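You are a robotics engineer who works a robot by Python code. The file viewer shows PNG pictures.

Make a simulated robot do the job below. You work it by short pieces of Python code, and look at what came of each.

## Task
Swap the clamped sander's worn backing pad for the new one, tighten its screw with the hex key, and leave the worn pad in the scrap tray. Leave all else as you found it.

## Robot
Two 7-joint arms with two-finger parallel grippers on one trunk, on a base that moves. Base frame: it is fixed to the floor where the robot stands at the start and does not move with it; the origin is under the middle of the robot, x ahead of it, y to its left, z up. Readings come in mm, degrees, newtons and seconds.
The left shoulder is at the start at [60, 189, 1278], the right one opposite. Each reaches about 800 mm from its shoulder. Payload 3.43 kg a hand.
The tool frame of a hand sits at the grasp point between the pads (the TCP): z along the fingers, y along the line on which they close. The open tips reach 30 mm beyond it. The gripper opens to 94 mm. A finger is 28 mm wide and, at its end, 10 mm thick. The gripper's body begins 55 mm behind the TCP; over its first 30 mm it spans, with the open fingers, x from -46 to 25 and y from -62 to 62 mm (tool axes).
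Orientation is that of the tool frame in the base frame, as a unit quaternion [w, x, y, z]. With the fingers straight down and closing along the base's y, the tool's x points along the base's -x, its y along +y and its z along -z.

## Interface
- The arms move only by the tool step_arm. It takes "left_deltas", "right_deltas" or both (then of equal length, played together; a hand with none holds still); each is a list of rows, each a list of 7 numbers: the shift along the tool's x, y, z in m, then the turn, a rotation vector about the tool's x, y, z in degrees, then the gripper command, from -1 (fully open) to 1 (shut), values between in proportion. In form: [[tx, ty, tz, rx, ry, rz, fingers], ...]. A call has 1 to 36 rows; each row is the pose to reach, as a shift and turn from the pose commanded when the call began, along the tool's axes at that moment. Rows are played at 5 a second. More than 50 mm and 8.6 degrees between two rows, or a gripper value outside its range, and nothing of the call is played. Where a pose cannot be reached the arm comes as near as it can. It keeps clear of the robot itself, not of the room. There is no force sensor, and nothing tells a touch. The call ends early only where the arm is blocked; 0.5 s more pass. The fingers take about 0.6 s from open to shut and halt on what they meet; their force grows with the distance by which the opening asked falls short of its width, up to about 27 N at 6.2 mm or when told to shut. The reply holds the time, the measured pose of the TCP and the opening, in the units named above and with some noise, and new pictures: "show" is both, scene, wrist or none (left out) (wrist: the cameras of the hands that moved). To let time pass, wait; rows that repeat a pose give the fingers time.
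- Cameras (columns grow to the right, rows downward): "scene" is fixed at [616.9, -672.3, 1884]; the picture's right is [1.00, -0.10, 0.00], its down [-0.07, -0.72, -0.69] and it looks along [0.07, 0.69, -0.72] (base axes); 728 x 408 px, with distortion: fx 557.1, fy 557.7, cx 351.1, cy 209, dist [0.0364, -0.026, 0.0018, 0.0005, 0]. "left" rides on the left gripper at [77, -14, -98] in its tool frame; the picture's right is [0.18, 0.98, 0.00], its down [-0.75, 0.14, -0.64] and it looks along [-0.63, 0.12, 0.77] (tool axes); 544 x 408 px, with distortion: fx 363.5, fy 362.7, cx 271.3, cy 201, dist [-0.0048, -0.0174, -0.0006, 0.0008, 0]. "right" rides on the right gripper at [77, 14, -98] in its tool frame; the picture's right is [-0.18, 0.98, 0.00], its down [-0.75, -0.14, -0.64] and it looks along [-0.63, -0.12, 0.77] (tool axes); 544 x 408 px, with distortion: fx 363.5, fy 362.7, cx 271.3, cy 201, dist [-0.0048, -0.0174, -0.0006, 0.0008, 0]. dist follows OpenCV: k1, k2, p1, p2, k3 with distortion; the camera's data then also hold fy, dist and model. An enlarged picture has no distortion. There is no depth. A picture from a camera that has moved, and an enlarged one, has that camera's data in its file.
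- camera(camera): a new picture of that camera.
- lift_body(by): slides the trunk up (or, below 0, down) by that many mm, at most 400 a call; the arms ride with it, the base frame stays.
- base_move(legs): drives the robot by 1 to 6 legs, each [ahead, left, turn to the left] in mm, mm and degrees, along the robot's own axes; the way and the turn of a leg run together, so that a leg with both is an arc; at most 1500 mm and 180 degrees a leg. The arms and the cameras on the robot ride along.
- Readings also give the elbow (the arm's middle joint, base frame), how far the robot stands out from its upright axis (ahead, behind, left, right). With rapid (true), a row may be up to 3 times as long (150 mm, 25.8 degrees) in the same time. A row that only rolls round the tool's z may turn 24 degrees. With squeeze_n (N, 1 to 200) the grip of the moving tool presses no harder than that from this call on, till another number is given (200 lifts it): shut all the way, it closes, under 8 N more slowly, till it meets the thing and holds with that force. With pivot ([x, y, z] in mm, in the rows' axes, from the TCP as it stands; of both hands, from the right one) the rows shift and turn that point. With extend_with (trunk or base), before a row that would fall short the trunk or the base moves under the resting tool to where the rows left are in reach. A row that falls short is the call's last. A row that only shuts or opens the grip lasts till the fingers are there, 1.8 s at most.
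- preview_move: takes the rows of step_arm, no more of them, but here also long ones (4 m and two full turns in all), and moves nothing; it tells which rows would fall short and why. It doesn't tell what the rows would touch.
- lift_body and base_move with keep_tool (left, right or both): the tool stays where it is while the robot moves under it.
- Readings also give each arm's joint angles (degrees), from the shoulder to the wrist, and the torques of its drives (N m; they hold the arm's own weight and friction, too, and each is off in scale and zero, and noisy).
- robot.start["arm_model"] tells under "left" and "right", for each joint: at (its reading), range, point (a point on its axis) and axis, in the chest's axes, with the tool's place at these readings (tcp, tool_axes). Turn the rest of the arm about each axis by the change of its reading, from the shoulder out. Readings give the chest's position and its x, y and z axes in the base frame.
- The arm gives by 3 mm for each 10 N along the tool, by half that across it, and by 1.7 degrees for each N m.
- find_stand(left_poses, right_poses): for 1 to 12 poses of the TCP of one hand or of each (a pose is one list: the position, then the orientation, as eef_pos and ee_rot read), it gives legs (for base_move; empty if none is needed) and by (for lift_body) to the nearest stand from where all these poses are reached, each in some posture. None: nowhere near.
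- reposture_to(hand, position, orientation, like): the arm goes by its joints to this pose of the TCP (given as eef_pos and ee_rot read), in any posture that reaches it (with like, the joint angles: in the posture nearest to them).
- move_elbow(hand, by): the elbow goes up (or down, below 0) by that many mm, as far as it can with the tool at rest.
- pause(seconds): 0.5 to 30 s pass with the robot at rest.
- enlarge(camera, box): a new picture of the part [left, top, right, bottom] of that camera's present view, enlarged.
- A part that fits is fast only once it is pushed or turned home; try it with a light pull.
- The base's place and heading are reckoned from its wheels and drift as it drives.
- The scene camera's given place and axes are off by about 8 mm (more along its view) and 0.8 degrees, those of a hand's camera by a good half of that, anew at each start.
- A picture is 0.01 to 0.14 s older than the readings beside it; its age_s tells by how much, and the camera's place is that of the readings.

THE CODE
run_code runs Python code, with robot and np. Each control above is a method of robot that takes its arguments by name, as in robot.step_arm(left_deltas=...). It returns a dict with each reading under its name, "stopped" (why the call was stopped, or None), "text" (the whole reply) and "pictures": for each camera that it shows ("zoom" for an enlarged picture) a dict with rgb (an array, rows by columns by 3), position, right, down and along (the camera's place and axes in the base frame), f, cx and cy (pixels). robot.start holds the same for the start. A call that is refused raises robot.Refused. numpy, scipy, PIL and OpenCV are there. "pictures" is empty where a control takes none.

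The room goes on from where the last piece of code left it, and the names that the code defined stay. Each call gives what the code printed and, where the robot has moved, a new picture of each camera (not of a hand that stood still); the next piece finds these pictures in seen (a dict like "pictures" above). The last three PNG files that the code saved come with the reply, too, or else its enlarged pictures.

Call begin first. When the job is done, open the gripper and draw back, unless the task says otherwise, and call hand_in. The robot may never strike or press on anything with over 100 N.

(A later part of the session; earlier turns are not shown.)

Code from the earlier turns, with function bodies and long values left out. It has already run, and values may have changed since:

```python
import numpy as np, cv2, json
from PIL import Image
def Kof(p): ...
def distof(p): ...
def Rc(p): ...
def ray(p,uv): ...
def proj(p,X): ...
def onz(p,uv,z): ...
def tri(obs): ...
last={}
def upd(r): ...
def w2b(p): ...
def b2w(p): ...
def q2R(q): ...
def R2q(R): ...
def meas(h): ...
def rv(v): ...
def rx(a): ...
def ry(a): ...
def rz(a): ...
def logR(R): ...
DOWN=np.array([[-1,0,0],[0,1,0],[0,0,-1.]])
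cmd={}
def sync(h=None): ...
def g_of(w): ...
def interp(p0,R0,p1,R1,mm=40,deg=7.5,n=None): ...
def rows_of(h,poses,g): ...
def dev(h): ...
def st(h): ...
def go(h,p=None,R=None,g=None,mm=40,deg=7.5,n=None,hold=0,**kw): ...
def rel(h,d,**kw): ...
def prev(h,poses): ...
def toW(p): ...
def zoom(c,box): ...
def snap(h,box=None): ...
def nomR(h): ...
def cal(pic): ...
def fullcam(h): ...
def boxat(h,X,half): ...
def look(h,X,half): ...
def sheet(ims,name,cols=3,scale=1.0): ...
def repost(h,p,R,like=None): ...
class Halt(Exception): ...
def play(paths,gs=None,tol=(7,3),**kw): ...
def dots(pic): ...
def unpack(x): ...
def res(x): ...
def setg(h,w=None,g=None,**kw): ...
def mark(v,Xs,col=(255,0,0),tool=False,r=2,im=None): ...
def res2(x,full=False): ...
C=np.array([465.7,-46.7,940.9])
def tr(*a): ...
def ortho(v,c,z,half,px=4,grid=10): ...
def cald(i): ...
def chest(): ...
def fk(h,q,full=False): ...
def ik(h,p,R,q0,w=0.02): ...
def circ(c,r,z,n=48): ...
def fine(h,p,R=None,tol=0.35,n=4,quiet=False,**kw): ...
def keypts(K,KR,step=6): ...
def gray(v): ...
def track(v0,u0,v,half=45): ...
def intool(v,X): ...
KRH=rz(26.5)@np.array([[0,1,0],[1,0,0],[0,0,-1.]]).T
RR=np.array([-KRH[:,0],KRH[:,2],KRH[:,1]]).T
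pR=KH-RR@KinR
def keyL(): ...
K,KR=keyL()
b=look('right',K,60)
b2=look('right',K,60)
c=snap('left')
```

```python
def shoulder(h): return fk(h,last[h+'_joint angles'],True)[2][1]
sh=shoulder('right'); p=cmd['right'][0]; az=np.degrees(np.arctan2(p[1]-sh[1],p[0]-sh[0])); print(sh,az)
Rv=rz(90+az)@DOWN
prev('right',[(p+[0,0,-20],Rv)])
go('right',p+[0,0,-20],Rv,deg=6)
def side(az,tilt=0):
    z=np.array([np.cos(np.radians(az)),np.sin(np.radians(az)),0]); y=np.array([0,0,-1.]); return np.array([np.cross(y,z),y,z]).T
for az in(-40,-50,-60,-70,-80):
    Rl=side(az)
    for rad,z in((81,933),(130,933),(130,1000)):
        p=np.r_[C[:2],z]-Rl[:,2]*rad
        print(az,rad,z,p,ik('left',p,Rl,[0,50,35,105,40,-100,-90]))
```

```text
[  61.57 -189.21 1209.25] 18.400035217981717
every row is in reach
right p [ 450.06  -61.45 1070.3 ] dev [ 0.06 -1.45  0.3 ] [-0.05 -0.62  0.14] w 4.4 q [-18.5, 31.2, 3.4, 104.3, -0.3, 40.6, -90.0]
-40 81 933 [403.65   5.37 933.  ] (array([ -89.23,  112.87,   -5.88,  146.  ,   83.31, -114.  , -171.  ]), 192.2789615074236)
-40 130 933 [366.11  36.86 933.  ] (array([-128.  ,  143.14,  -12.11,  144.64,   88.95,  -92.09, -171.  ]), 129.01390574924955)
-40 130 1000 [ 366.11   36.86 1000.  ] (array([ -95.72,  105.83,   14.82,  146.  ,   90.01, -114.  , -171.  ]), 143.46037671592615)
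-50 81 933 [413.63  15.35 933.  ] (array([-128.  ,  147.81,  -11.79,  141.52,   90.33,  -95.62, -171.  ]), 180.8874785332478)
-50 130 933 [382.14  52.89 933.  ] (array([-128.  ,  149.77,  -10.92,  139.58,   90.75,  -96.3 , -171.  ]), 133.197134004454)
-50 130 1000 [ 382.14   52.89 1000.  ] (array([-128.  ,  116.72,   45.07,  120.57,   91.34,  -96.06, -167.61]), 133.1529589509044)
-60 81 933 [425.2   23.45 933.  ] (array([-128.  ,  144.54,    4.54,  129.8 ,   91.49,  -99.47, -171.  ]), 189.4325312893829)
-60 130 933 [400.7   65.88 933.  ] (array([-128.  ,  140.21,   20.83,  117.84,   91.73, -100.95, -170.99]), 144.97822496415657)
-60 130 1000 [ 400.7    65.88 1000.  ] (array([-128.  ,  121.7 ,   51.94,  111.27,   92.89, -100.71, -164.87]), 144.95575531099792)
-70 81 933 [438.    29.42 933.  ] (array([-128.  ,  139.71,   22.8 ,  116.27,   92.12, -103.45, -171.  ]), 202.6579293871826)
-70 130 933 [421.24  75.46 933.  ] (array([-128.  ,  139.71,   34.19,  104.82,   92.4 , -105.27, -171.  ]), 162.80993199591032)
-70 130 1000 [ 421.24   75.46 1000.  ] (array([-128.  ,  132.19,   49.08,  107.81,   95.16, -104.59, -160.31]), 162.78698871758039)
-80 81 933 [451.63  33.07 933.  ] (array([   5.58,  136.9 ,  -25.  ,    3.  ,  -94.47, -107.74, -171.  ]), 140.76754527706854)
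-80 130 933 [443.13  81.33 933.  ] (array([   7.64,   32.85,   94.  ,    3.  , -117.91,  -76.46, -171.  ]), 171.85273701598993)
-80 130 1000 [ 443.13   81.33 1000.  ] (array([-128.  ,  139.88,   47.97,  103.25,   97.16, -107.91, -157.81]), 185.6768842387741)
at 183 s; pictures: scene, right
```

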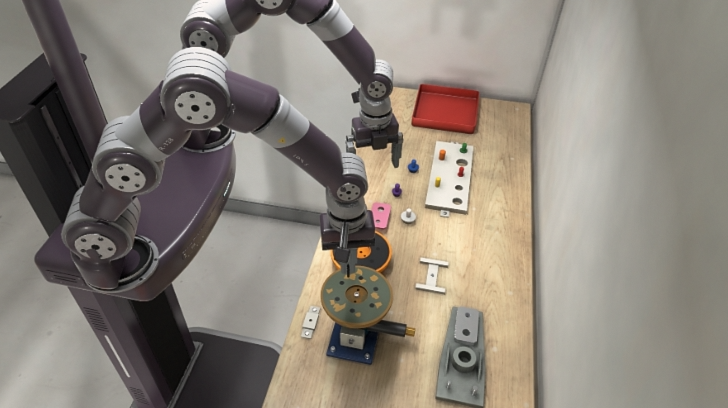

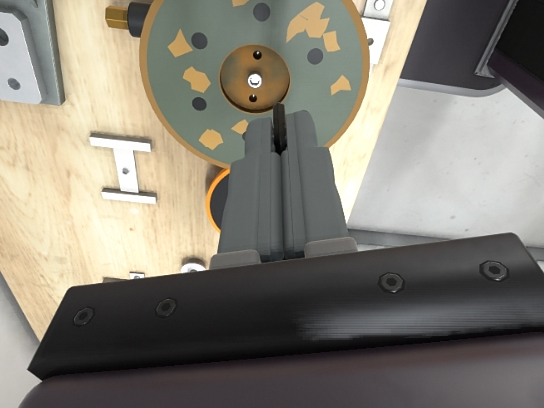

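```python
for az in(-35,-50,-60,-70,-80):
    Rl=side(az)
    for rad,z in((81,933),(130,933),(130,1000)):
        p=np.r_[C[:2],z]-Rl[:,2]*rad
        print(az,rad,z,p,min([ik('left',p,Rl,[0,50,35,105,s5,-100,90]) for s5 in(-40,40)],key=lambda t:t[1]))
```

```text
-35 81 933 [399.35  -0.24 933.  ] (array([ -22.62,   58.68,   56.15,   89.74,  -13.48, -114.  ,   84.38]), 0.01794098153221418)
-35 130 933 [359.21  27.86 933.  ] (array([ -18.24,   46.93,   80.91,   77.26,  -18.31, -114.  ,   82.28]), 0.028154196226210453)
-35 130 1000 [ 359.21   27.86 1000.  ] (array([ -18.26,   31.  ,   78.39,   95.7 ,  -18.28, -114.  ,   82.3 ]), 0.025420992145446436)
-50 81 933 [413.63  15.35 933.  ] (array([  -4.07,   65.28,   40.98,   95.04,  -47.87, -104.67,   74.3 ]), 0.0047401707774476125)
-50 130 933 [382.14  52.89 933.  ] (array([   6.58,   64.55,   45.49,   96.66,  -59.4 , -104.36,   67.19]), 0.007325079021995883)
-50 130 1000 [ 382.14   52.89 1000.  ] (array([   6.57,   50.08,   46.24,  109.3 ,  -59.16, -103.82,   68.14]), 0.006108620955419223)
-60 81 933 [425.2   23.45 933.  ] (array([  2.84,  66.25,  36.52,  91.06, -63.43, -96.28,  77.59]), 0.006690893548786857)
-60 130 933 [400.7   65.88 933.  ] (array([ 13.17,  65.43,  39.01,  92.67, -73.79, -94.91,  73.52]), 0.008420136730886025)
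-60 130 1000 [ 400.7    65.88 1000.  ] (array([ 13.16,  51.46,  39.72, 104.4 , -73.66, -94.48,  75.  ]), 0.007106454513712442)
-70 81 933 [438.    29.42 933.  ] (array([  6.35,  68.67,  31.07,  85.52, -76.31, -91.23,  84.82]), 0.009263198924407167)
-70 130 933 [421.24  75.46 933.  ] (array([ 15.47,  68.1 ,  32.14,  86.43, -85.41, -90.52,  83.28]), 0.010110080136658718)
-70 130 1000 [ 421.24   75.46 1000.  ] (array([ 15.46,  54.55,  33.2 ,  97.24, -85.39, -90.39,  84.95]), 0.008482607951229418)
-80 81 933 [451.63  33.07 933.  ] (array([  7.56,  72.59,  25.21,  78.2 , -87.48, -89.79,  93.93]), 0.012527196747356714)
-80 130 933 [443.13  81.33 933.  ] (array([ 15.4 ,  72.61,  25.24,  77.88, -95.3 , -90.37,  94.18]), 0.013022138480891059)
-80 130 1000 [ 443.13   81.33 1000.  ] (array([ 15.4 ,  59.28,  26.95,  88.04, -95.29, -90.5 ,  95.64]), 0.010706102083978215)
at 183 s; pictures: none, as the robot has not moved
```

```python
go('right',[450,-150,1070],rz(100)@DOWN)
Rl=side(-60)
def pside(rad,z=933): return np.r_[C[:2],z]-Rl[:,2]*rad
# pitch up in the arm's plane, then swing round
sh=shoulder('left'); p1=np.array([480,189,1060.]); 
go('left',p1,rz(90)@DOWN,g=g_of(50))
prev('left',[(p1,side(0)),(np.array([440,130,1020.]),side(-30)),(pside(140,1000),Rl)])
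go('left',p1,side(0),deg=6)
go('left',[440,130,1020],side(-30)); go('left',pside(140,1000),Rl)
```

```text
right p [ 450.54 -150.5  1071.8 ] dev [ 0.54 -0.5   1.8 ] [-0.14 -0.45  0.26] w 4.4 q [-5.7, 27.9, 5.0, 108.0, -0.2, 38.5, -94.7]
left p [ 478.13  187.49 1058.3 ] dev [-1.87 -1.51 -1.7 ] [-0.09  0.07  0.31] w 50.2 q [-0.1, 25.4, 20.0, 91.8, -0.1, 42.8, 90.6]
every row is in reach
left p [ 477.87  187.62 1059.3 ] dev [-2.13 -1.38 -0.7 ] [0.11 0.02 0.06] w 50.2 q [-0.2, 18.7, 68.5, 100.4, 0.3, -97.5, 89.9]
left p [ 439.22  128.08 1019.9 ] dev [-0.78 -1.92 -0.1 ] [0.06 0.05 0.26] w 50.2 q [12.1, 27.0, 72.1, 92.6, -42.4, -98.8, 82.1]
left p [394.41  73.64 998.2 ] dev [-1.29 -0.9  -1.8 ] [ 0.14 -0.11  0.39] w 50.2 q [15.4, 33.8, 69.0, 84.5, -75.0, -91.9, 82.6]
at 195 s; pictures: scene, right, left
```

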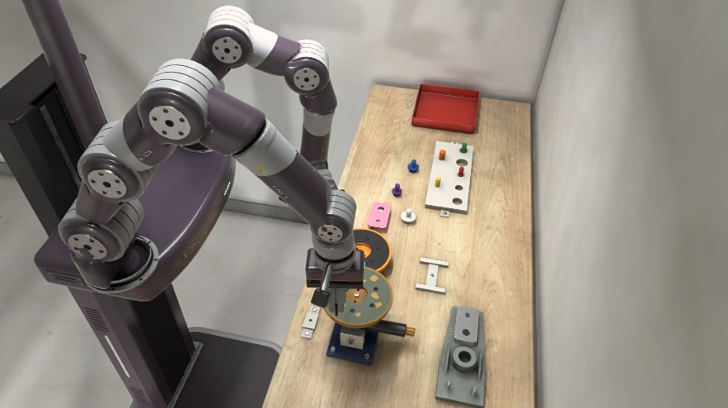

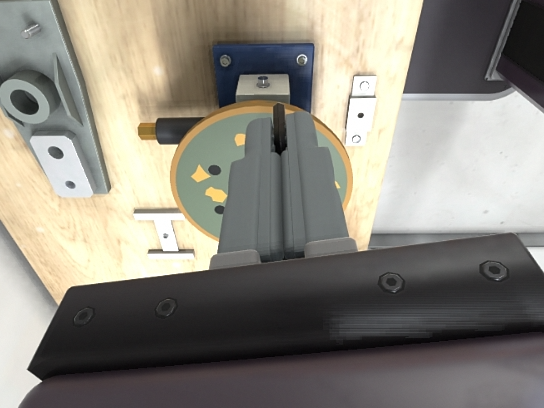

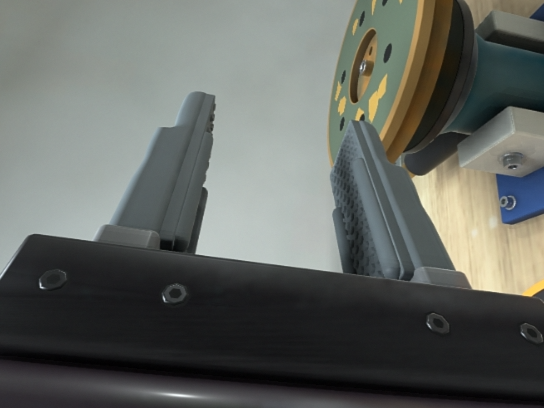

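```python
go('left',pside(135,934),Rl,g=g_of(36),mm=25)
go('left',pside(108,934),Rl,mm=15)
a=look('left',C+[0,0,-8],110)
go('left',pside(84,934),Rl,mm=10)
b=look('left',C+[0,0,-8],110)
rot=lambda im: np.ascontiguousarray(np.rot90(im,-1))
sheet([rot(mark(v,np.r_[circ(C,75,940.9),circ(C,72,925),[C]],r=1)) for v in(a,b)],'a.png',2,1.3)
```

```text
left p [397.37  68.94 934.7 ] dev [-0.83 -1.27  0.7 ] [-0.05 -0.29 -0.35] w 36.6 q [14.0, 49.9, 69.4, 68.7, -74.4, -92.4, 82.1]
left p [409.97  45.44 934.6 ] dev [-1.73 -1.39  0.6 ] [ 0.17 -0.19 -0.18] w 36.6 q [8.3, 50.1, 68.3, 68.4, -68.5, -92.5, 83.5]
left p [423.38  24.54 932.5 ] dev [-0.32 -1.51 -1.5 ] [ 0.17 -0.19 -0.18] w 36.6 q [3.3, 51.0, 66.8, 67.3, -63.5, -92.3, 85.2]
at 199 s; pictures: scene, left, a.png
```

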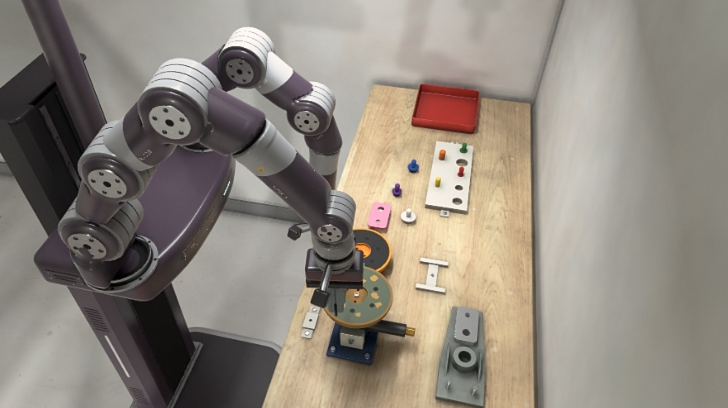

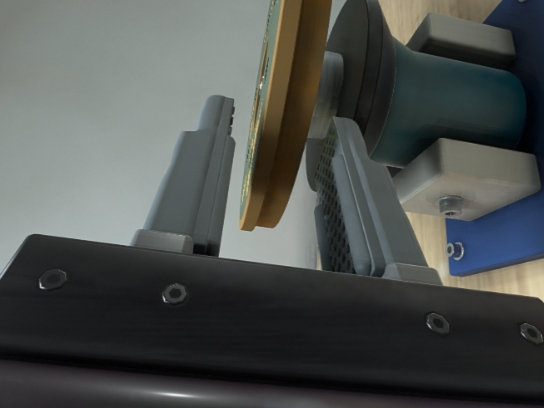

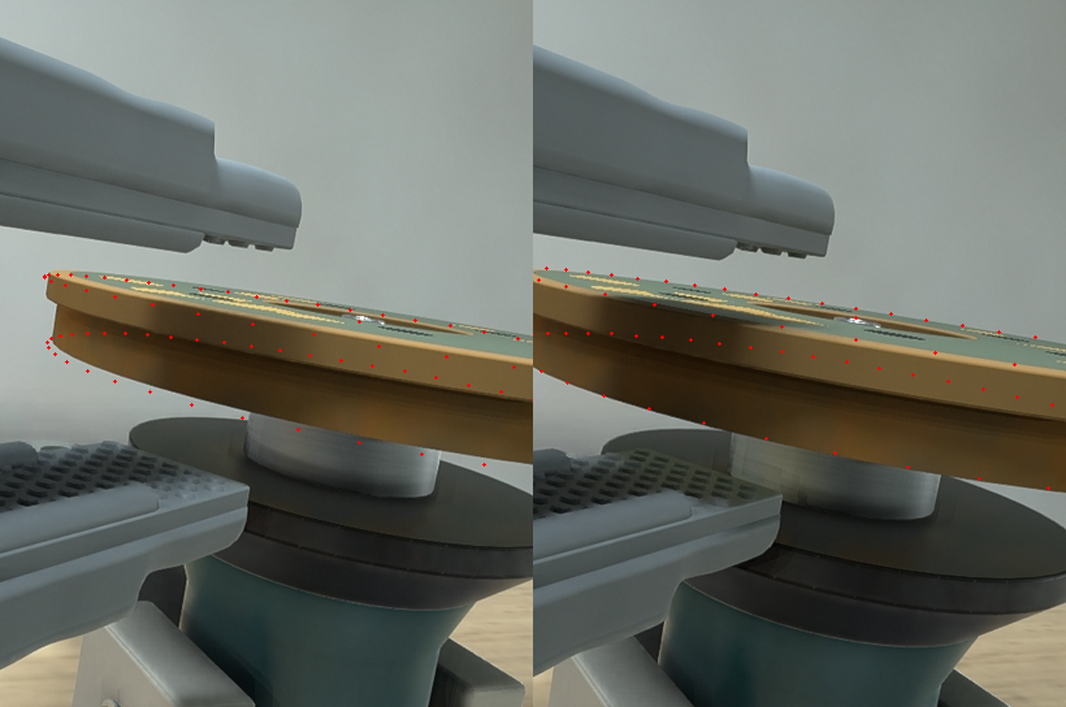

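```python
rel('left',[0,0,-0.5]); setg('left',20); setg('left',g=1)
TIP=np.array([11,0,46.])
Hd=np.array([465.8,-46.7,940.4])
def tipgo(P,R,**kw): return go('right',np.array(P)-R@TIP,R,**kw)
tipgo(Hd+[0,0,70],DOWN)
tipgo(Hd+[-12,0,22],DOWN,mm=20)
a=look('right',Hd,34)
p,R=meas('right'); b=look('left',p+R@TIP,70)
Image.fromarray(ortho(a,Hd,940.4,8,40,grid=2)).save('a.png')
sheet([mark(a,[Hd,p+R@TIP]),rot(mark(b,[p+R@TIP,p+R@(TIP-[0,0,16]),Hd]))],'b.png',2)
```

```text
left p [423.26  24.6  932.5 ] dev [-0.44 -1.45 -1.  ] [ 0.17 -0.19 -0.18] w 36.6 q [3.3, 51.0, 66.8, 67.3, -63.5, -92.3, 85.2]
left p [423.19  24.47 932.6 ] dev [-0.51 -1.57 -0.9 ] [ 0.11 -0.04 -0.18] w 20.3 q [3.3, 50.9, 66.8, 67.4, -63.4, -92.3, 85.3]
left p [423.23  24.38 932.4 ] dev [-0.47 -1.67 -1.1 ] [ 0.18 -0.01 -0.19] w 15.7 q [3.2, 50.9, 66.8, 67.4, -63.4, -92.3, 85.3]
right p [ 477.1   -47.44 1057.2 ] dev [ 0.3  -0.74  0.8 ] [ 0.21 -0.55  0.06] w 4.4 q [-18.9, 36.5, 4.3, 96.0, 0.2, 42.6, 18.6]
right p [ 464.45  -48.76 1008.5 ] dev [-0.35 -2.06  0.1 ] [ 0.3  -0.41  0.06] w 4.4 q [-19.3, 39.2, 8.1, 98.0, 0.2, 34.1, 18.9]
at 206 s; pictures: scene, right, left, a.png, b.png
```

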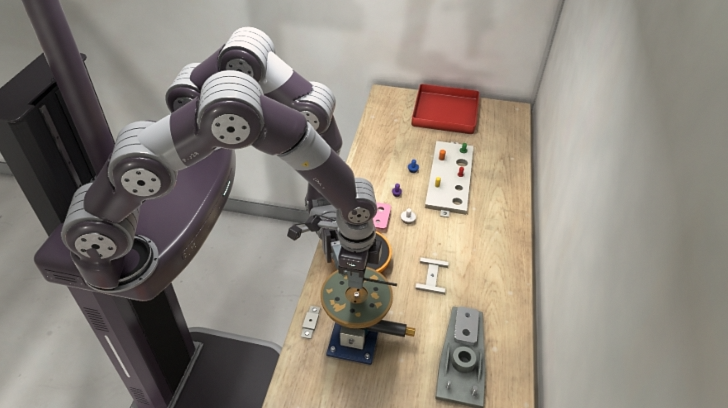

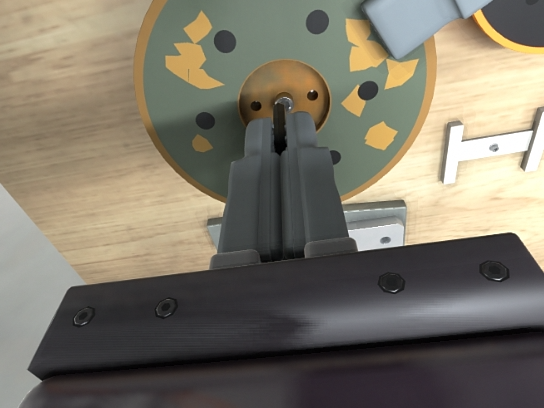

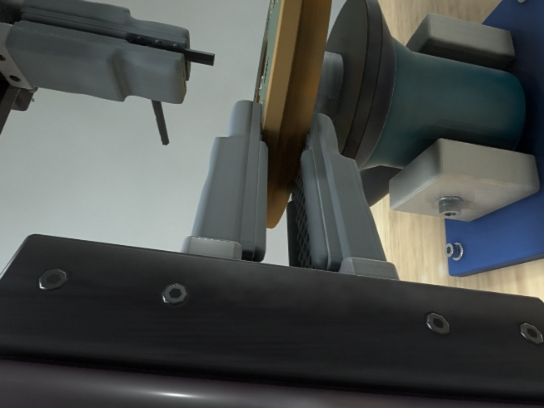

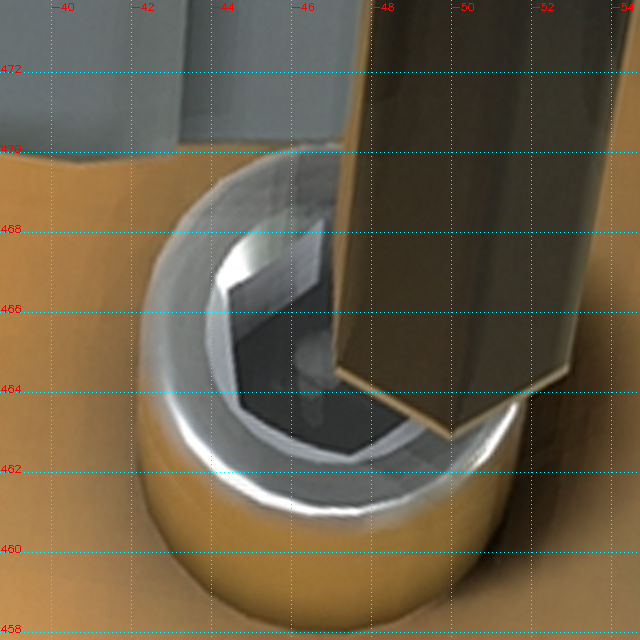

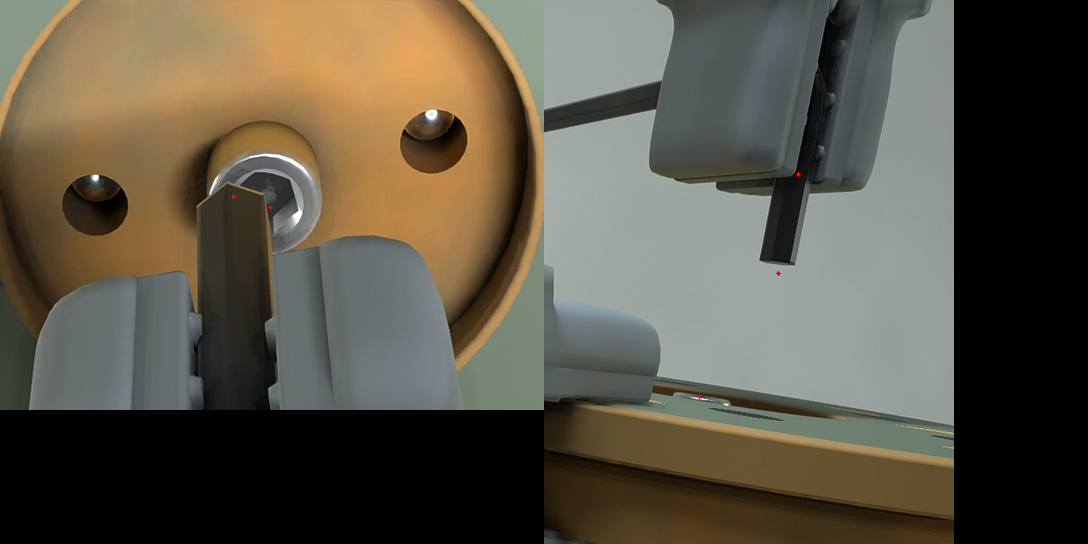

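```python
def rebias(h,dp,dr): cmd[h]=(cmd[h][0]+np.array(dp,float),rv(dr)@cmd[h][1])
def unrot(u): return (u[1],409-u[0])
def shifted(v,u,X):
    c=cal(v); o,d=ray(c,u); e=(X-o)-d*((X-o)@d); c['position']=o+e; return c
Xt,e=tri([(cal(a),(232,216)),(cal(b),unrot((233,263)))]); print(intool(a,Xt),e)
rebias('right',[0,-1,0.5],[0.15,-0.45,0.1])
TIP=np.array([10.2,0,44.6])
Rk=rz(-113.5)@DOWN
def arc(c,R0,ang,dz=0,step=8,hold=0,off=None):
    off=TIP if off is None else off
    n=max(1,int(np.ceil(abs(ang)/step))); P=[]
    for i in range(1,n+1):
        R=rz(ang*i/n)@R0; P.append((np.array(c,float)+[0,0,dz*i/n]-R@off,R))
    return P+[P[-1]]*hold
tipgo(Hd+[0,0,22],DOWN)
play({'right':arc(Hd+[0,0,22],DOWN,-113.5)})
tipgo(Hd+[0,0,8],Rk,mm=8)
def pair(name='b.png',H=None):
    H=Hd if H is None else H
    a=look('right',H,34); b=look('left',H+[0,0,6],34); p,R=meas('right'); t=p+R@TIP
    hexa=[t+R@(rz(60*k)@[2.89,0,0]) for k in range(6)]
    sheet([mark(a,np.r_[circ(H,5,H[2],24),hexa],r=1),rot(mark(b,np.r_[circ(H,5,H[2],24),hexa],r=1))],name,2,1.4)
    return a,b
a,b=pair()
```

```text
[10.13 -0.2  44.39] [0.054977451615772624, 0.054977451615809546]
right p [ 477.82  -47.72 1005.4 ] dev [ 1.82 -1.02 -1.6 ] [-0.26  0.19  0.28] w 4.4 q [-19.2, 41.7, 7.1, 94.4, -0.5, 36.8, 19.4]
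right p [ 461.71  -56.56 1007.1 ] dev [-0.03 -0.5   0.1 ] [-0.08  0.08 -0.  ] w 4.4 q [-18.4, 37.8, 10.4, 97.4, -0.1, 34.4, 131.9]
right p [461.58 -57.44 993.5 ] dev [-0.15 -1.39  0.5 ] [-0.07  0.25  0.1 ] w 4.4 q [-18.5, 39.3, 11.2, 96.8, -0.1, 32.7, 131.7]
at 212 s; pictures: scene, right, b.png
```

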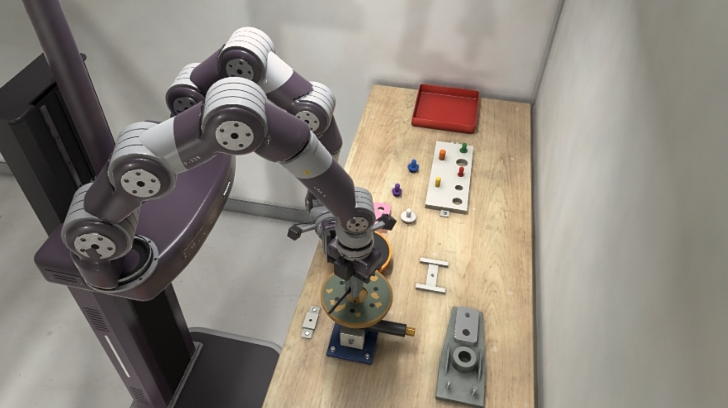

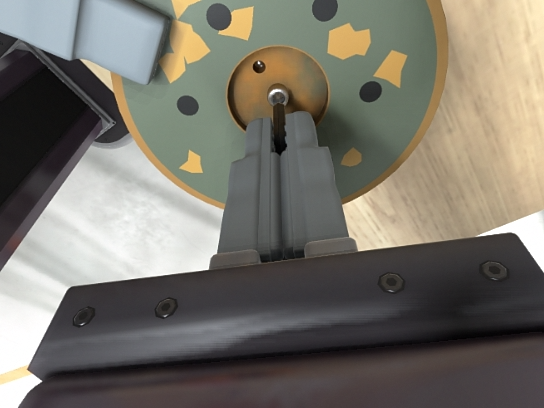

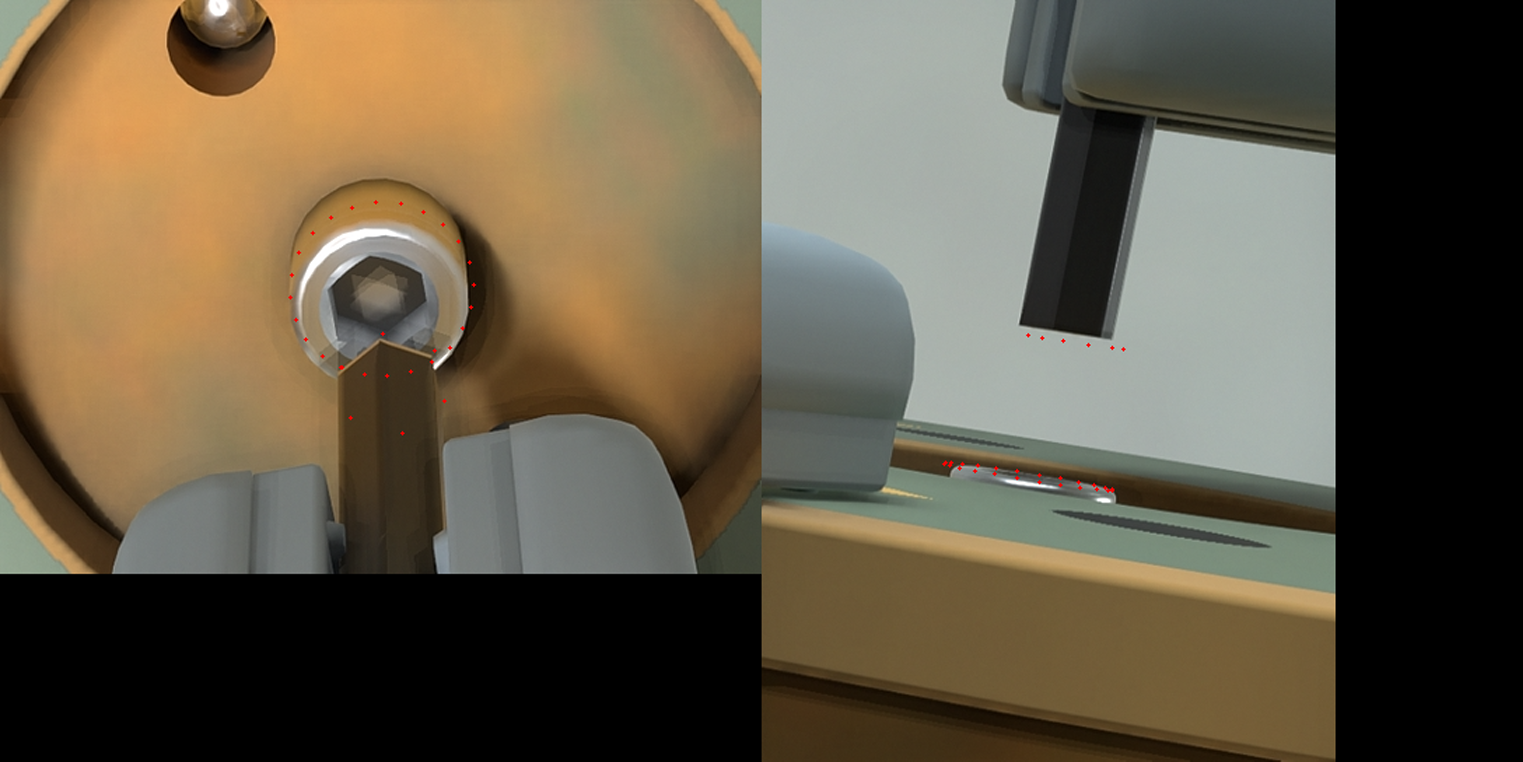

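```python
def SA(u): return (u[0]/1.4,u[1]/1.4)
def SB(u): return unrot((u[0]/1.4-544,u[1]/1.4))
def offs(ha,ta,hb,tb,H=None):
    H=Hd if H is None else H
    X,e=tri([(shifted(a,SA(ha),H),SA(ta)),(shifted(b,SB(hb),H),SB(tb))]); print('tip - head',X-H,np.array(e)); return X-H
o=offs((380,305),(391,392),(1033,482),(1066,332))
rel('right',[-o[0],-o[1],-(o[2]-2.5)],mm=3)
a,b=pair()
```

```text
tip - head [ 0.17 -0.66  9.34] [0.12 0.12]
right p [462.97 -57.18 985.9 ] dev [ 1.41 -1.79 -0.26] [-0.07  0.25  0.1 ] w 4.4 q [-18.5, 40.1, 11.6, 96.6, -0.1, 31.7, 131.8]
at 214 s; pictures: scene, right, b.png
```

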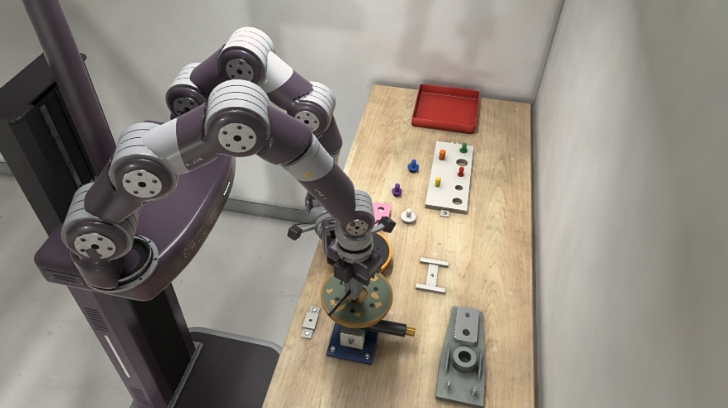

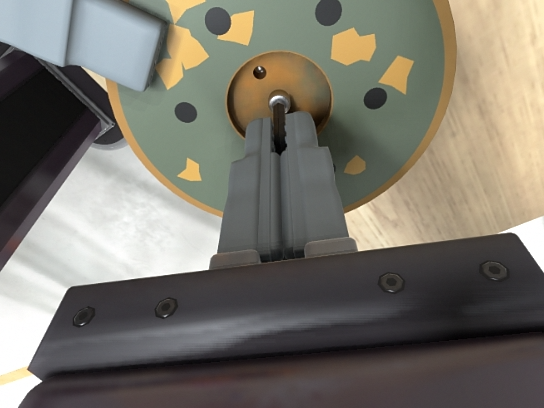

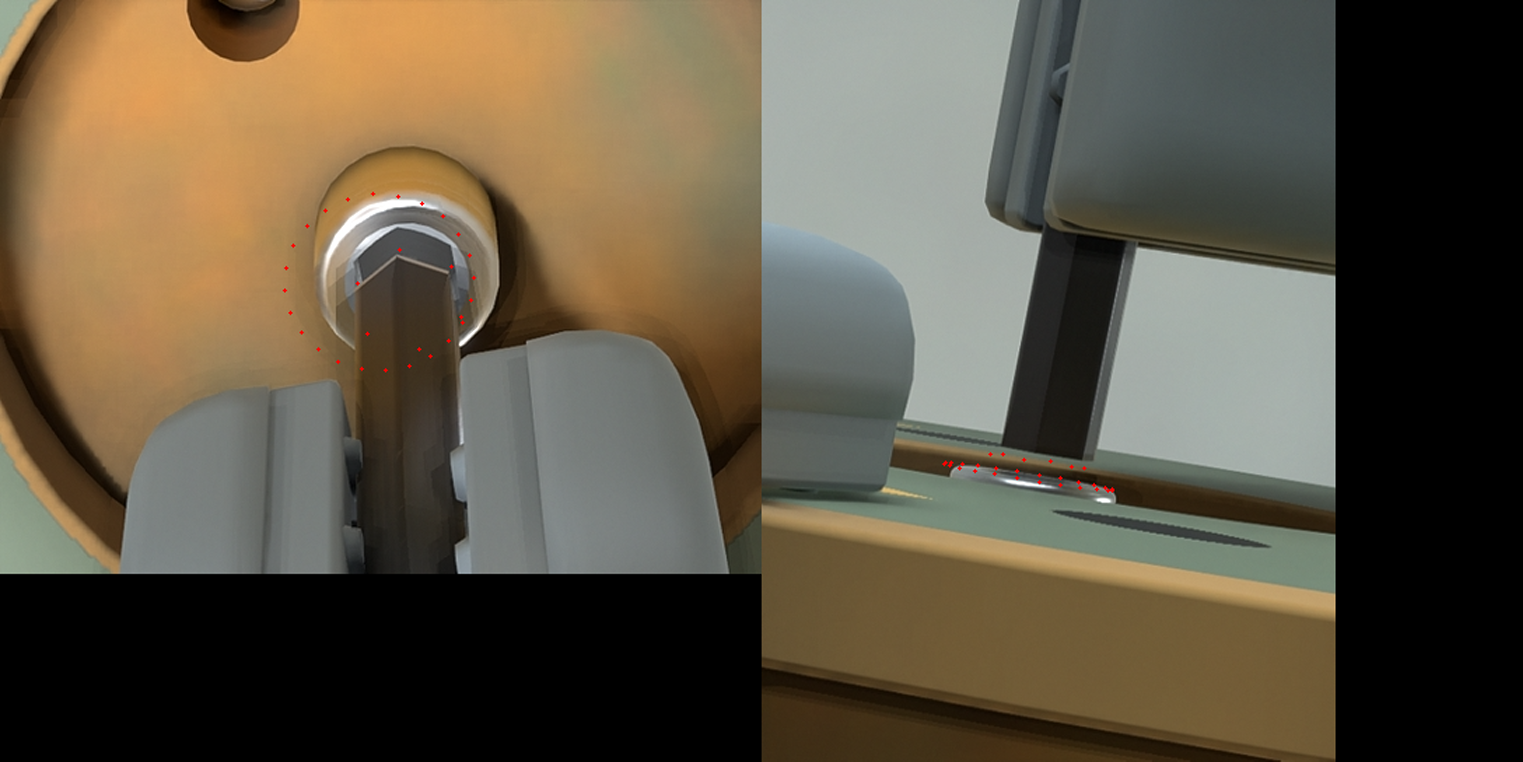

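```python
o=offs((405,277),(408,308),(1033,482),(1045,453))
print(last['right_joint torques'])
rel('right',[-o[0],-o[1],0]); 
rel('right',[0,0,-(o[2]+4.0)],mm=1.5)
print(last['right_joint torques'])
a,b=pair()
```

```text
tip - head [-0.2  -0.57  1.94] [0.21 0.21]
[-0.02, -15.17, -8.02, -3.44, -0.04, 0.02, 0.04]
right p [461.73 -55.07 985.6 ] dev [-0.03 -0.25 -0.56] [-0.07  0.25  0.1 ] w 4.4 q [-18.6, 40.1, 11.6, 96.5, -0.1, 31.8, 131.9]
right p [462.72 -56.43 981.6 ] dev [ 0.96 -1.61  1.38] [-0.16  0.17  0.1 ] w 4.4 q [-18.7, 40.8, 11.9, 96.2, -0.3, 31.2, 132.1]
[-1.49, -14.07, -7.58, -3.19, 0.17, -0.04, 0.04]
at 216 s; pictures: scene, right, b.png
```

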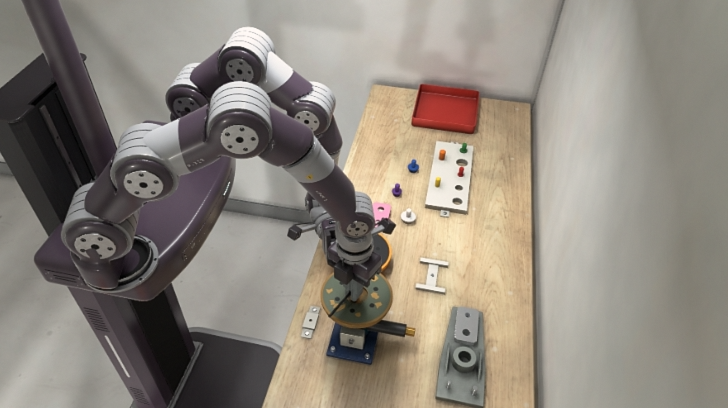

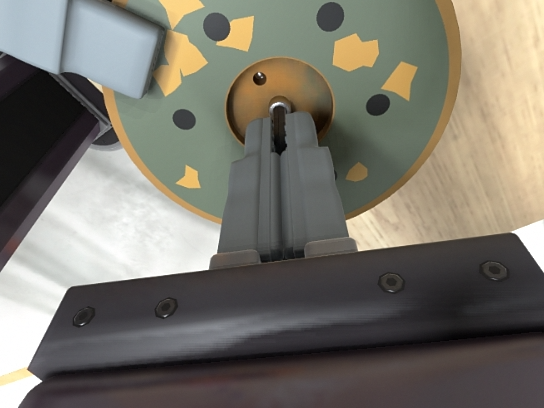

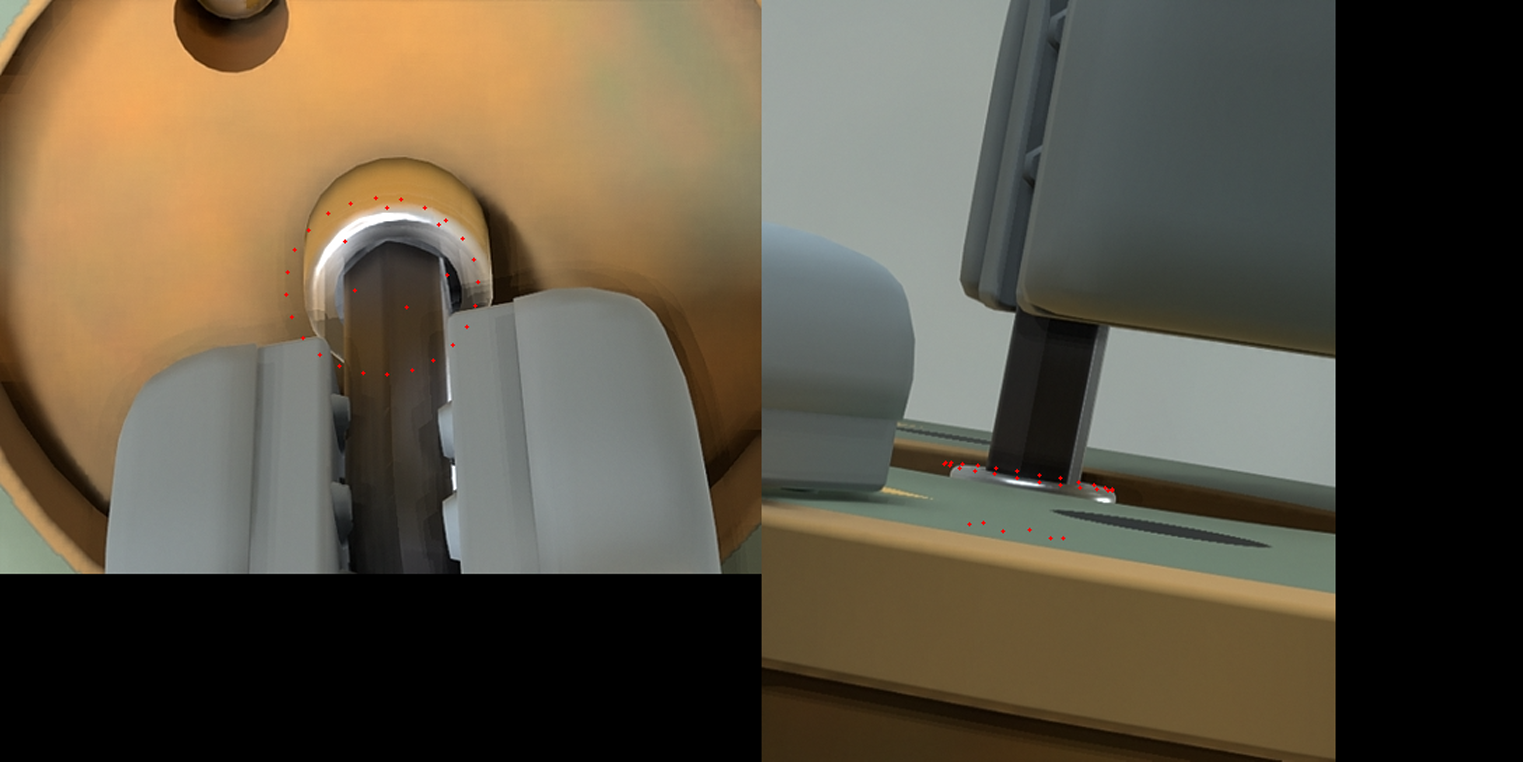

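```python
rel('right',[-0.2,-0.4,-1.5]); print(last['right_joint torques'])
def tipc(): return cmd['right'][0]+cmd['right'][1]@TIP
def yawof(R): return float(np.degrees(np.arctan2(-R[1,0],-R[0,0])))
def turn(ang,dz=0,step=4,hold=1,tol=(8,8)):
    play({'right':arc(tipc(),cmd['right'][1],ang,dz,step,hold)},quiet=True,tol=tol)
    dp,dr=dev('right')
    print('yaw %.1f'%yawof(cmd['right'][1]),'dev',dp,dr,'w',last['right_grip_width'],'tq',last['right_joint torques'],'L tq',last['left_joint torques'][:1],dev('left')[0])
for i in range(5):
    turn(4)
    if last['right_grip_width']>7: break
a,b=pair()
```

```text
right p [462.65 -56.55 981.6 ] dev [ 1.09 -1.33  2.88] [0.01 0.16 0.1 ] w 4.4 q [-18.6, 40.8, 11.9, 96.2, -0.1, 31.2, 131.9]
[-0.49, -12.31, -6.42, -3.14, 0.03, -0.33, 0.09]
yaw -109.5 dev [-0.74 -1.05  1.78] [-0.08 -0.08 -0.  ] w 4.4 tq [-0.28, -12.34, -6.83, -3.01, 0.21, -0.02, -0.01] L tq [0.7] [-0.47 -1.67 -1.  ]
yaw -105.5 dev [ 0.64 -0.67  1.98] [-0.08  0.08  0.15] w 4.4 tq [-0.89, -12.87, -6.13, -2.42, 0.05, -0.06, 0.01] L tq [1.11] [-0.76 -1.76 -0.9 ]
yaw -101.5 dev [ 0.55 -0.72  1.98] [-0.08 -0.09 -0.31] w 4.4 tq [-0.53, -12.6, -6.31, -2.77, 0.11, 0.0, 0.01] L tq [0.94] [-0.57 -1.7  -0.9 ]
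yaw -97.5 dev [1.61 0.42 2.88] [-0.07 -0.09  0.05] w 4.4 tq [-0.82, -12.95, -6.05, -2.38, 0.03, -0.03, -0.02] L tq [1.01] [-0.66 -1.73 -0.9 ]
yaw -93.5 dev [ 0.18 -1.13  1.28] [-0.14 -0.18 -0.07] w 4.4 tq [-0.39, -13.17, -6.21, -2.27, 0.14, -0.09, 0.0] L tq [0.99] [-0.79 -1.67 -0.8 ]
at 221 s; pictures: scene, right, b.png
```

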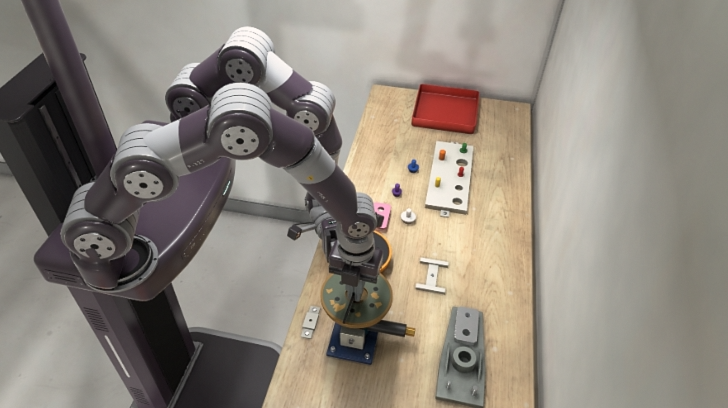

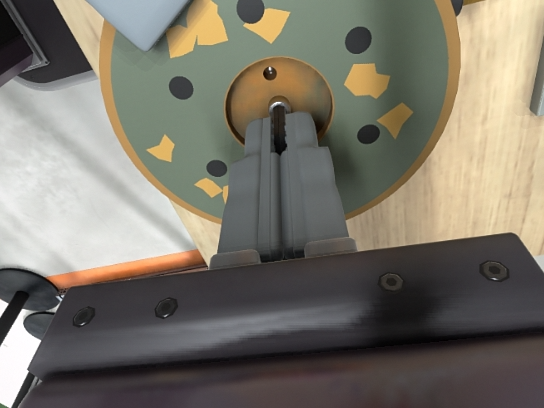

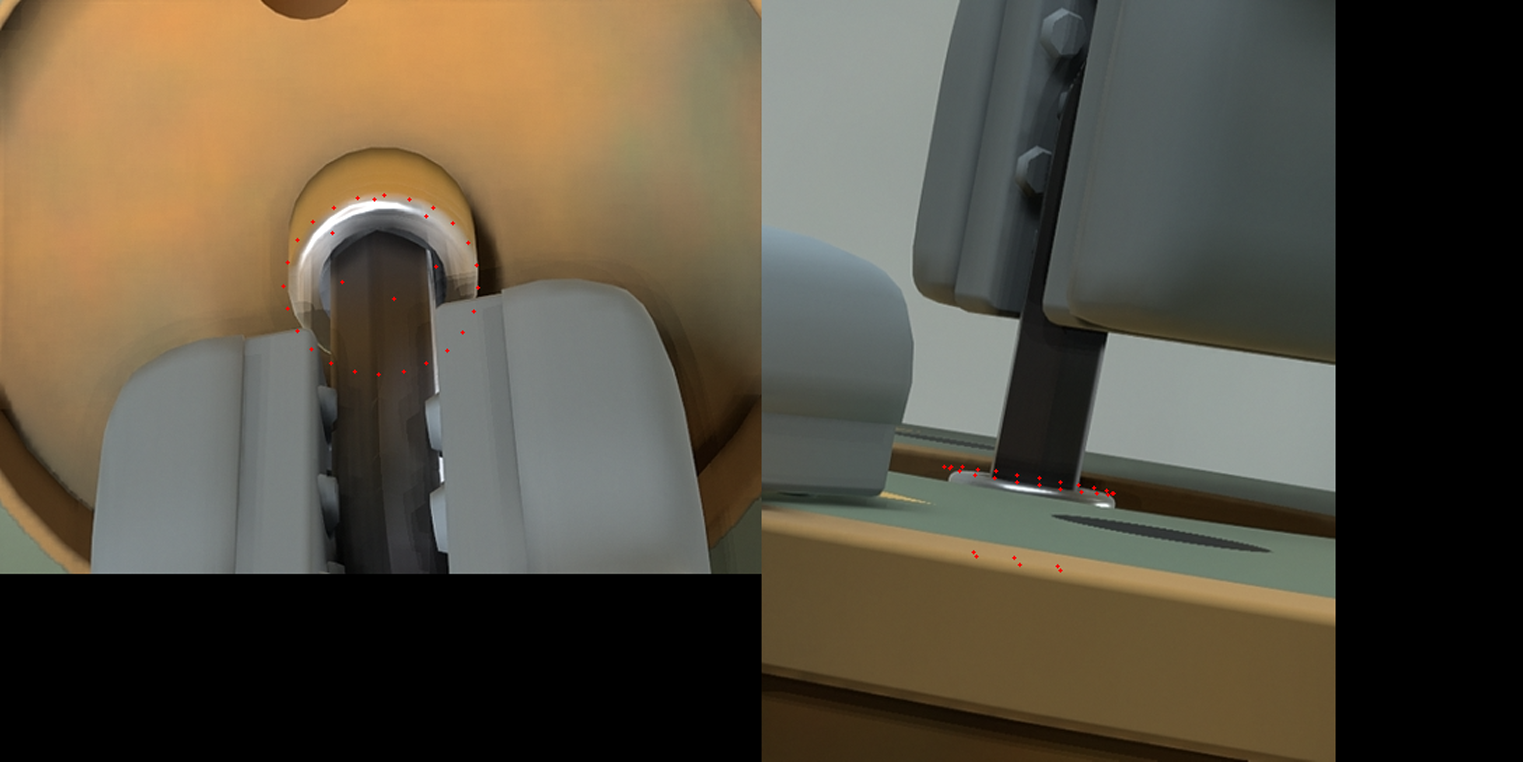

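```python
ims=[]
def headview(): return rot(zoom('left',boxL)['rgb'])
boxL=boxat('left',Hd+[0,0,6],34)
ims.append(headview())
for i in range(4):
    turn(30,dz=0.1,step=6); ims.append(headview())
ims.append(look('right',Hd,34)['rgb'])
sheet(ims,'a.png',3,0.9)
```

```text
yaw -63.5 dev [-0.03 -1.56  0.78] [-0.26 -0.02  0.07] w 4.4 tq [-0.87, -12.59, -6.84, -2.82, 0.04, -0.05, 0.04] L tq [0.83] [-0.67 -1.42 -0.9 ]
yaw -33.5 dev [0.17 0.15 1.88] [-0.33  0.16 -0.01] w 4.4 tq [-1.15, -13.6, -6.41, -2.66, 0.2, -0.18, 0.0] L tq [0.92] [-0.57 -1.7  -0.8 ]
yaw -3.5 dev [1.37 0.66 2.68] [-0.34 -0.05  0.05] w 4.4 tq [-0.61, -12.89, -6.74, -2.88, 0.08, 0.05, 0.05] L tq [0.99] [-0.6 -1.6 -0.9]
yaw 26.5 dev [-0.21 -1.08  2.08] [ 0.04 -0.11  0.11] w 4.4 tq [-0.24, -13.09, -6.86, -3.13, 0.1, -0.14, -0.01] L tq [0.96] [-0.79 -1.67  1.2 ]
at 226 s; pictures: scene, right, a.png
```

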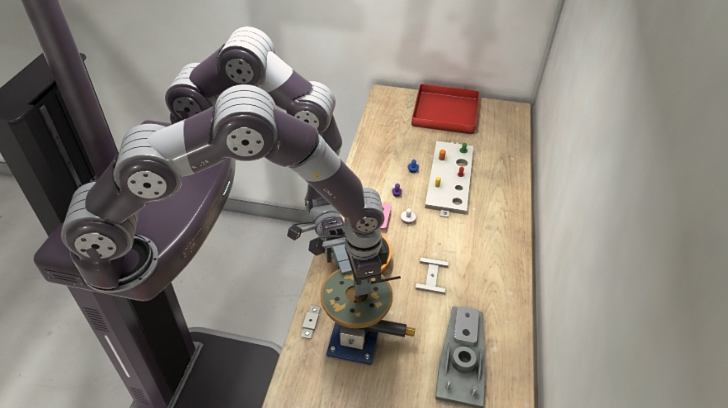

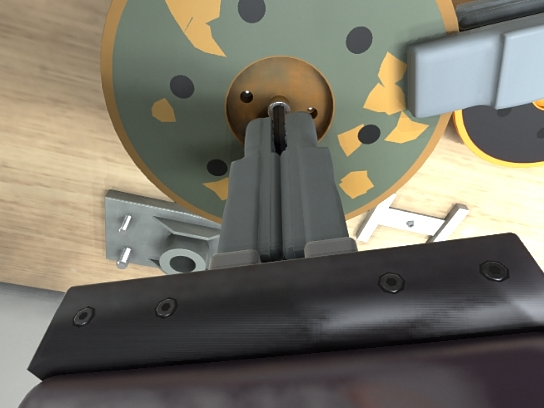

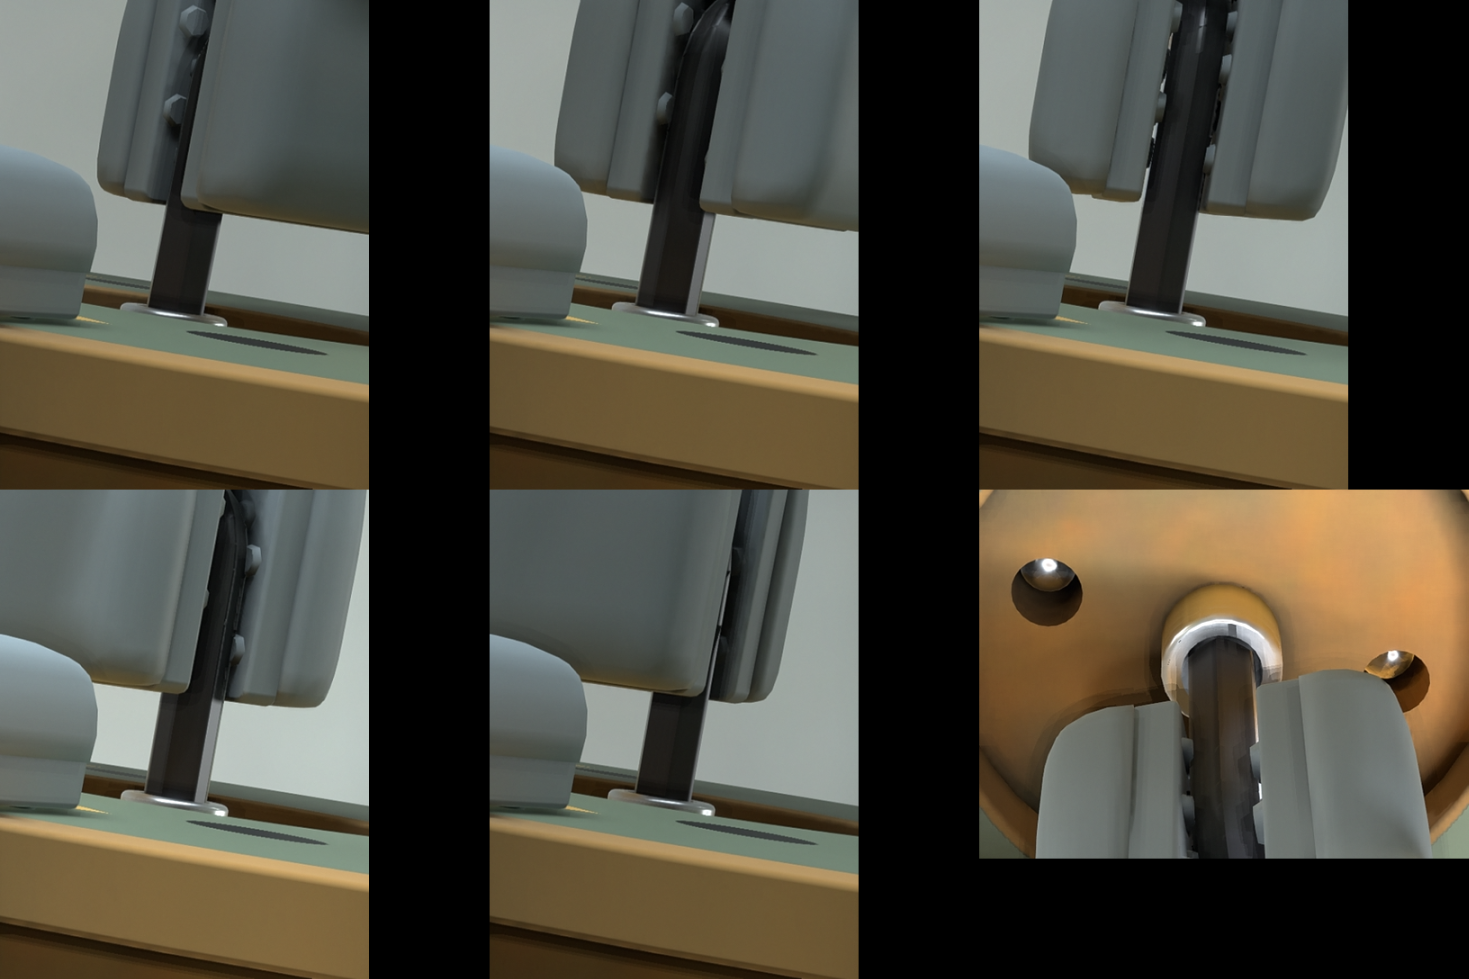

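```python
turn(135,dz=0.4,step=7.5)
turned=275-5   # degrees that the screw has come out
turn(-5,step=5)
seat=tipc().copy(); print('seat',seat)
ims=[headview()]
rel('right',[0,0,9],mm=3)
ims.append(headview())
turn(-300,step=8.4)
Hn=Hd+[0,0,turned/360]
go('right',seat+[0,0,7.5]-cmd['right'][1]@TIP,mm=3)
a,b=pair(H=Hn)
sheet(ims,'a.png',2)
```

```text
yaw 161.5 dev [ 0.16 -0.83  1.68] [-0.23 -0.23 -0.14] w 4.4 tq [-0.37, -12.9, -6.3, -2.43, -0.04, -0.05, 0.03] L tq [0.97] [-0.51 -1.57  1.1 ]
yaw 156.5 dev [ 0.18 -1.12  1.68] [ 0.11 -0.12  0.15] w 4.4 tq [-0.31, -13.14, -6.53, -2.63, -0.01, -0.16, 0.07] L tq [0.95] [-0.6 -1.6  1.2]
seat [465.63 -45.86 934.92]
right p [456.36 -42.95 988.5 ] dev [ 0.09 -1.16 -0.02] [0.   0.11 0.11] w 4.4 q [-20.5, 37.8, 15.4, 94.3, -0.2, 32.3, -136.0]
yaw -143.5 dev [-0.36 -0.6   1.08] [-0.15  0.05  0.15] w 4.4 tq [-0.42, -14.8, -8.15, -3.27, -0.11, 0.09, 0.0] L tq [0.95] [-0.22 -1.16 -0.7 ]
right p [458.08 -52.72 987.  ] dev [ 0.65 -0.78 -0.02] [-0.21  0.15  0.26] w 4.4 q [-19.3, 37.0, 18.8, 92.5, -0.4, 31.7, 162.7]
at 242 s; pictures: scene, right, b.png, a.png
```

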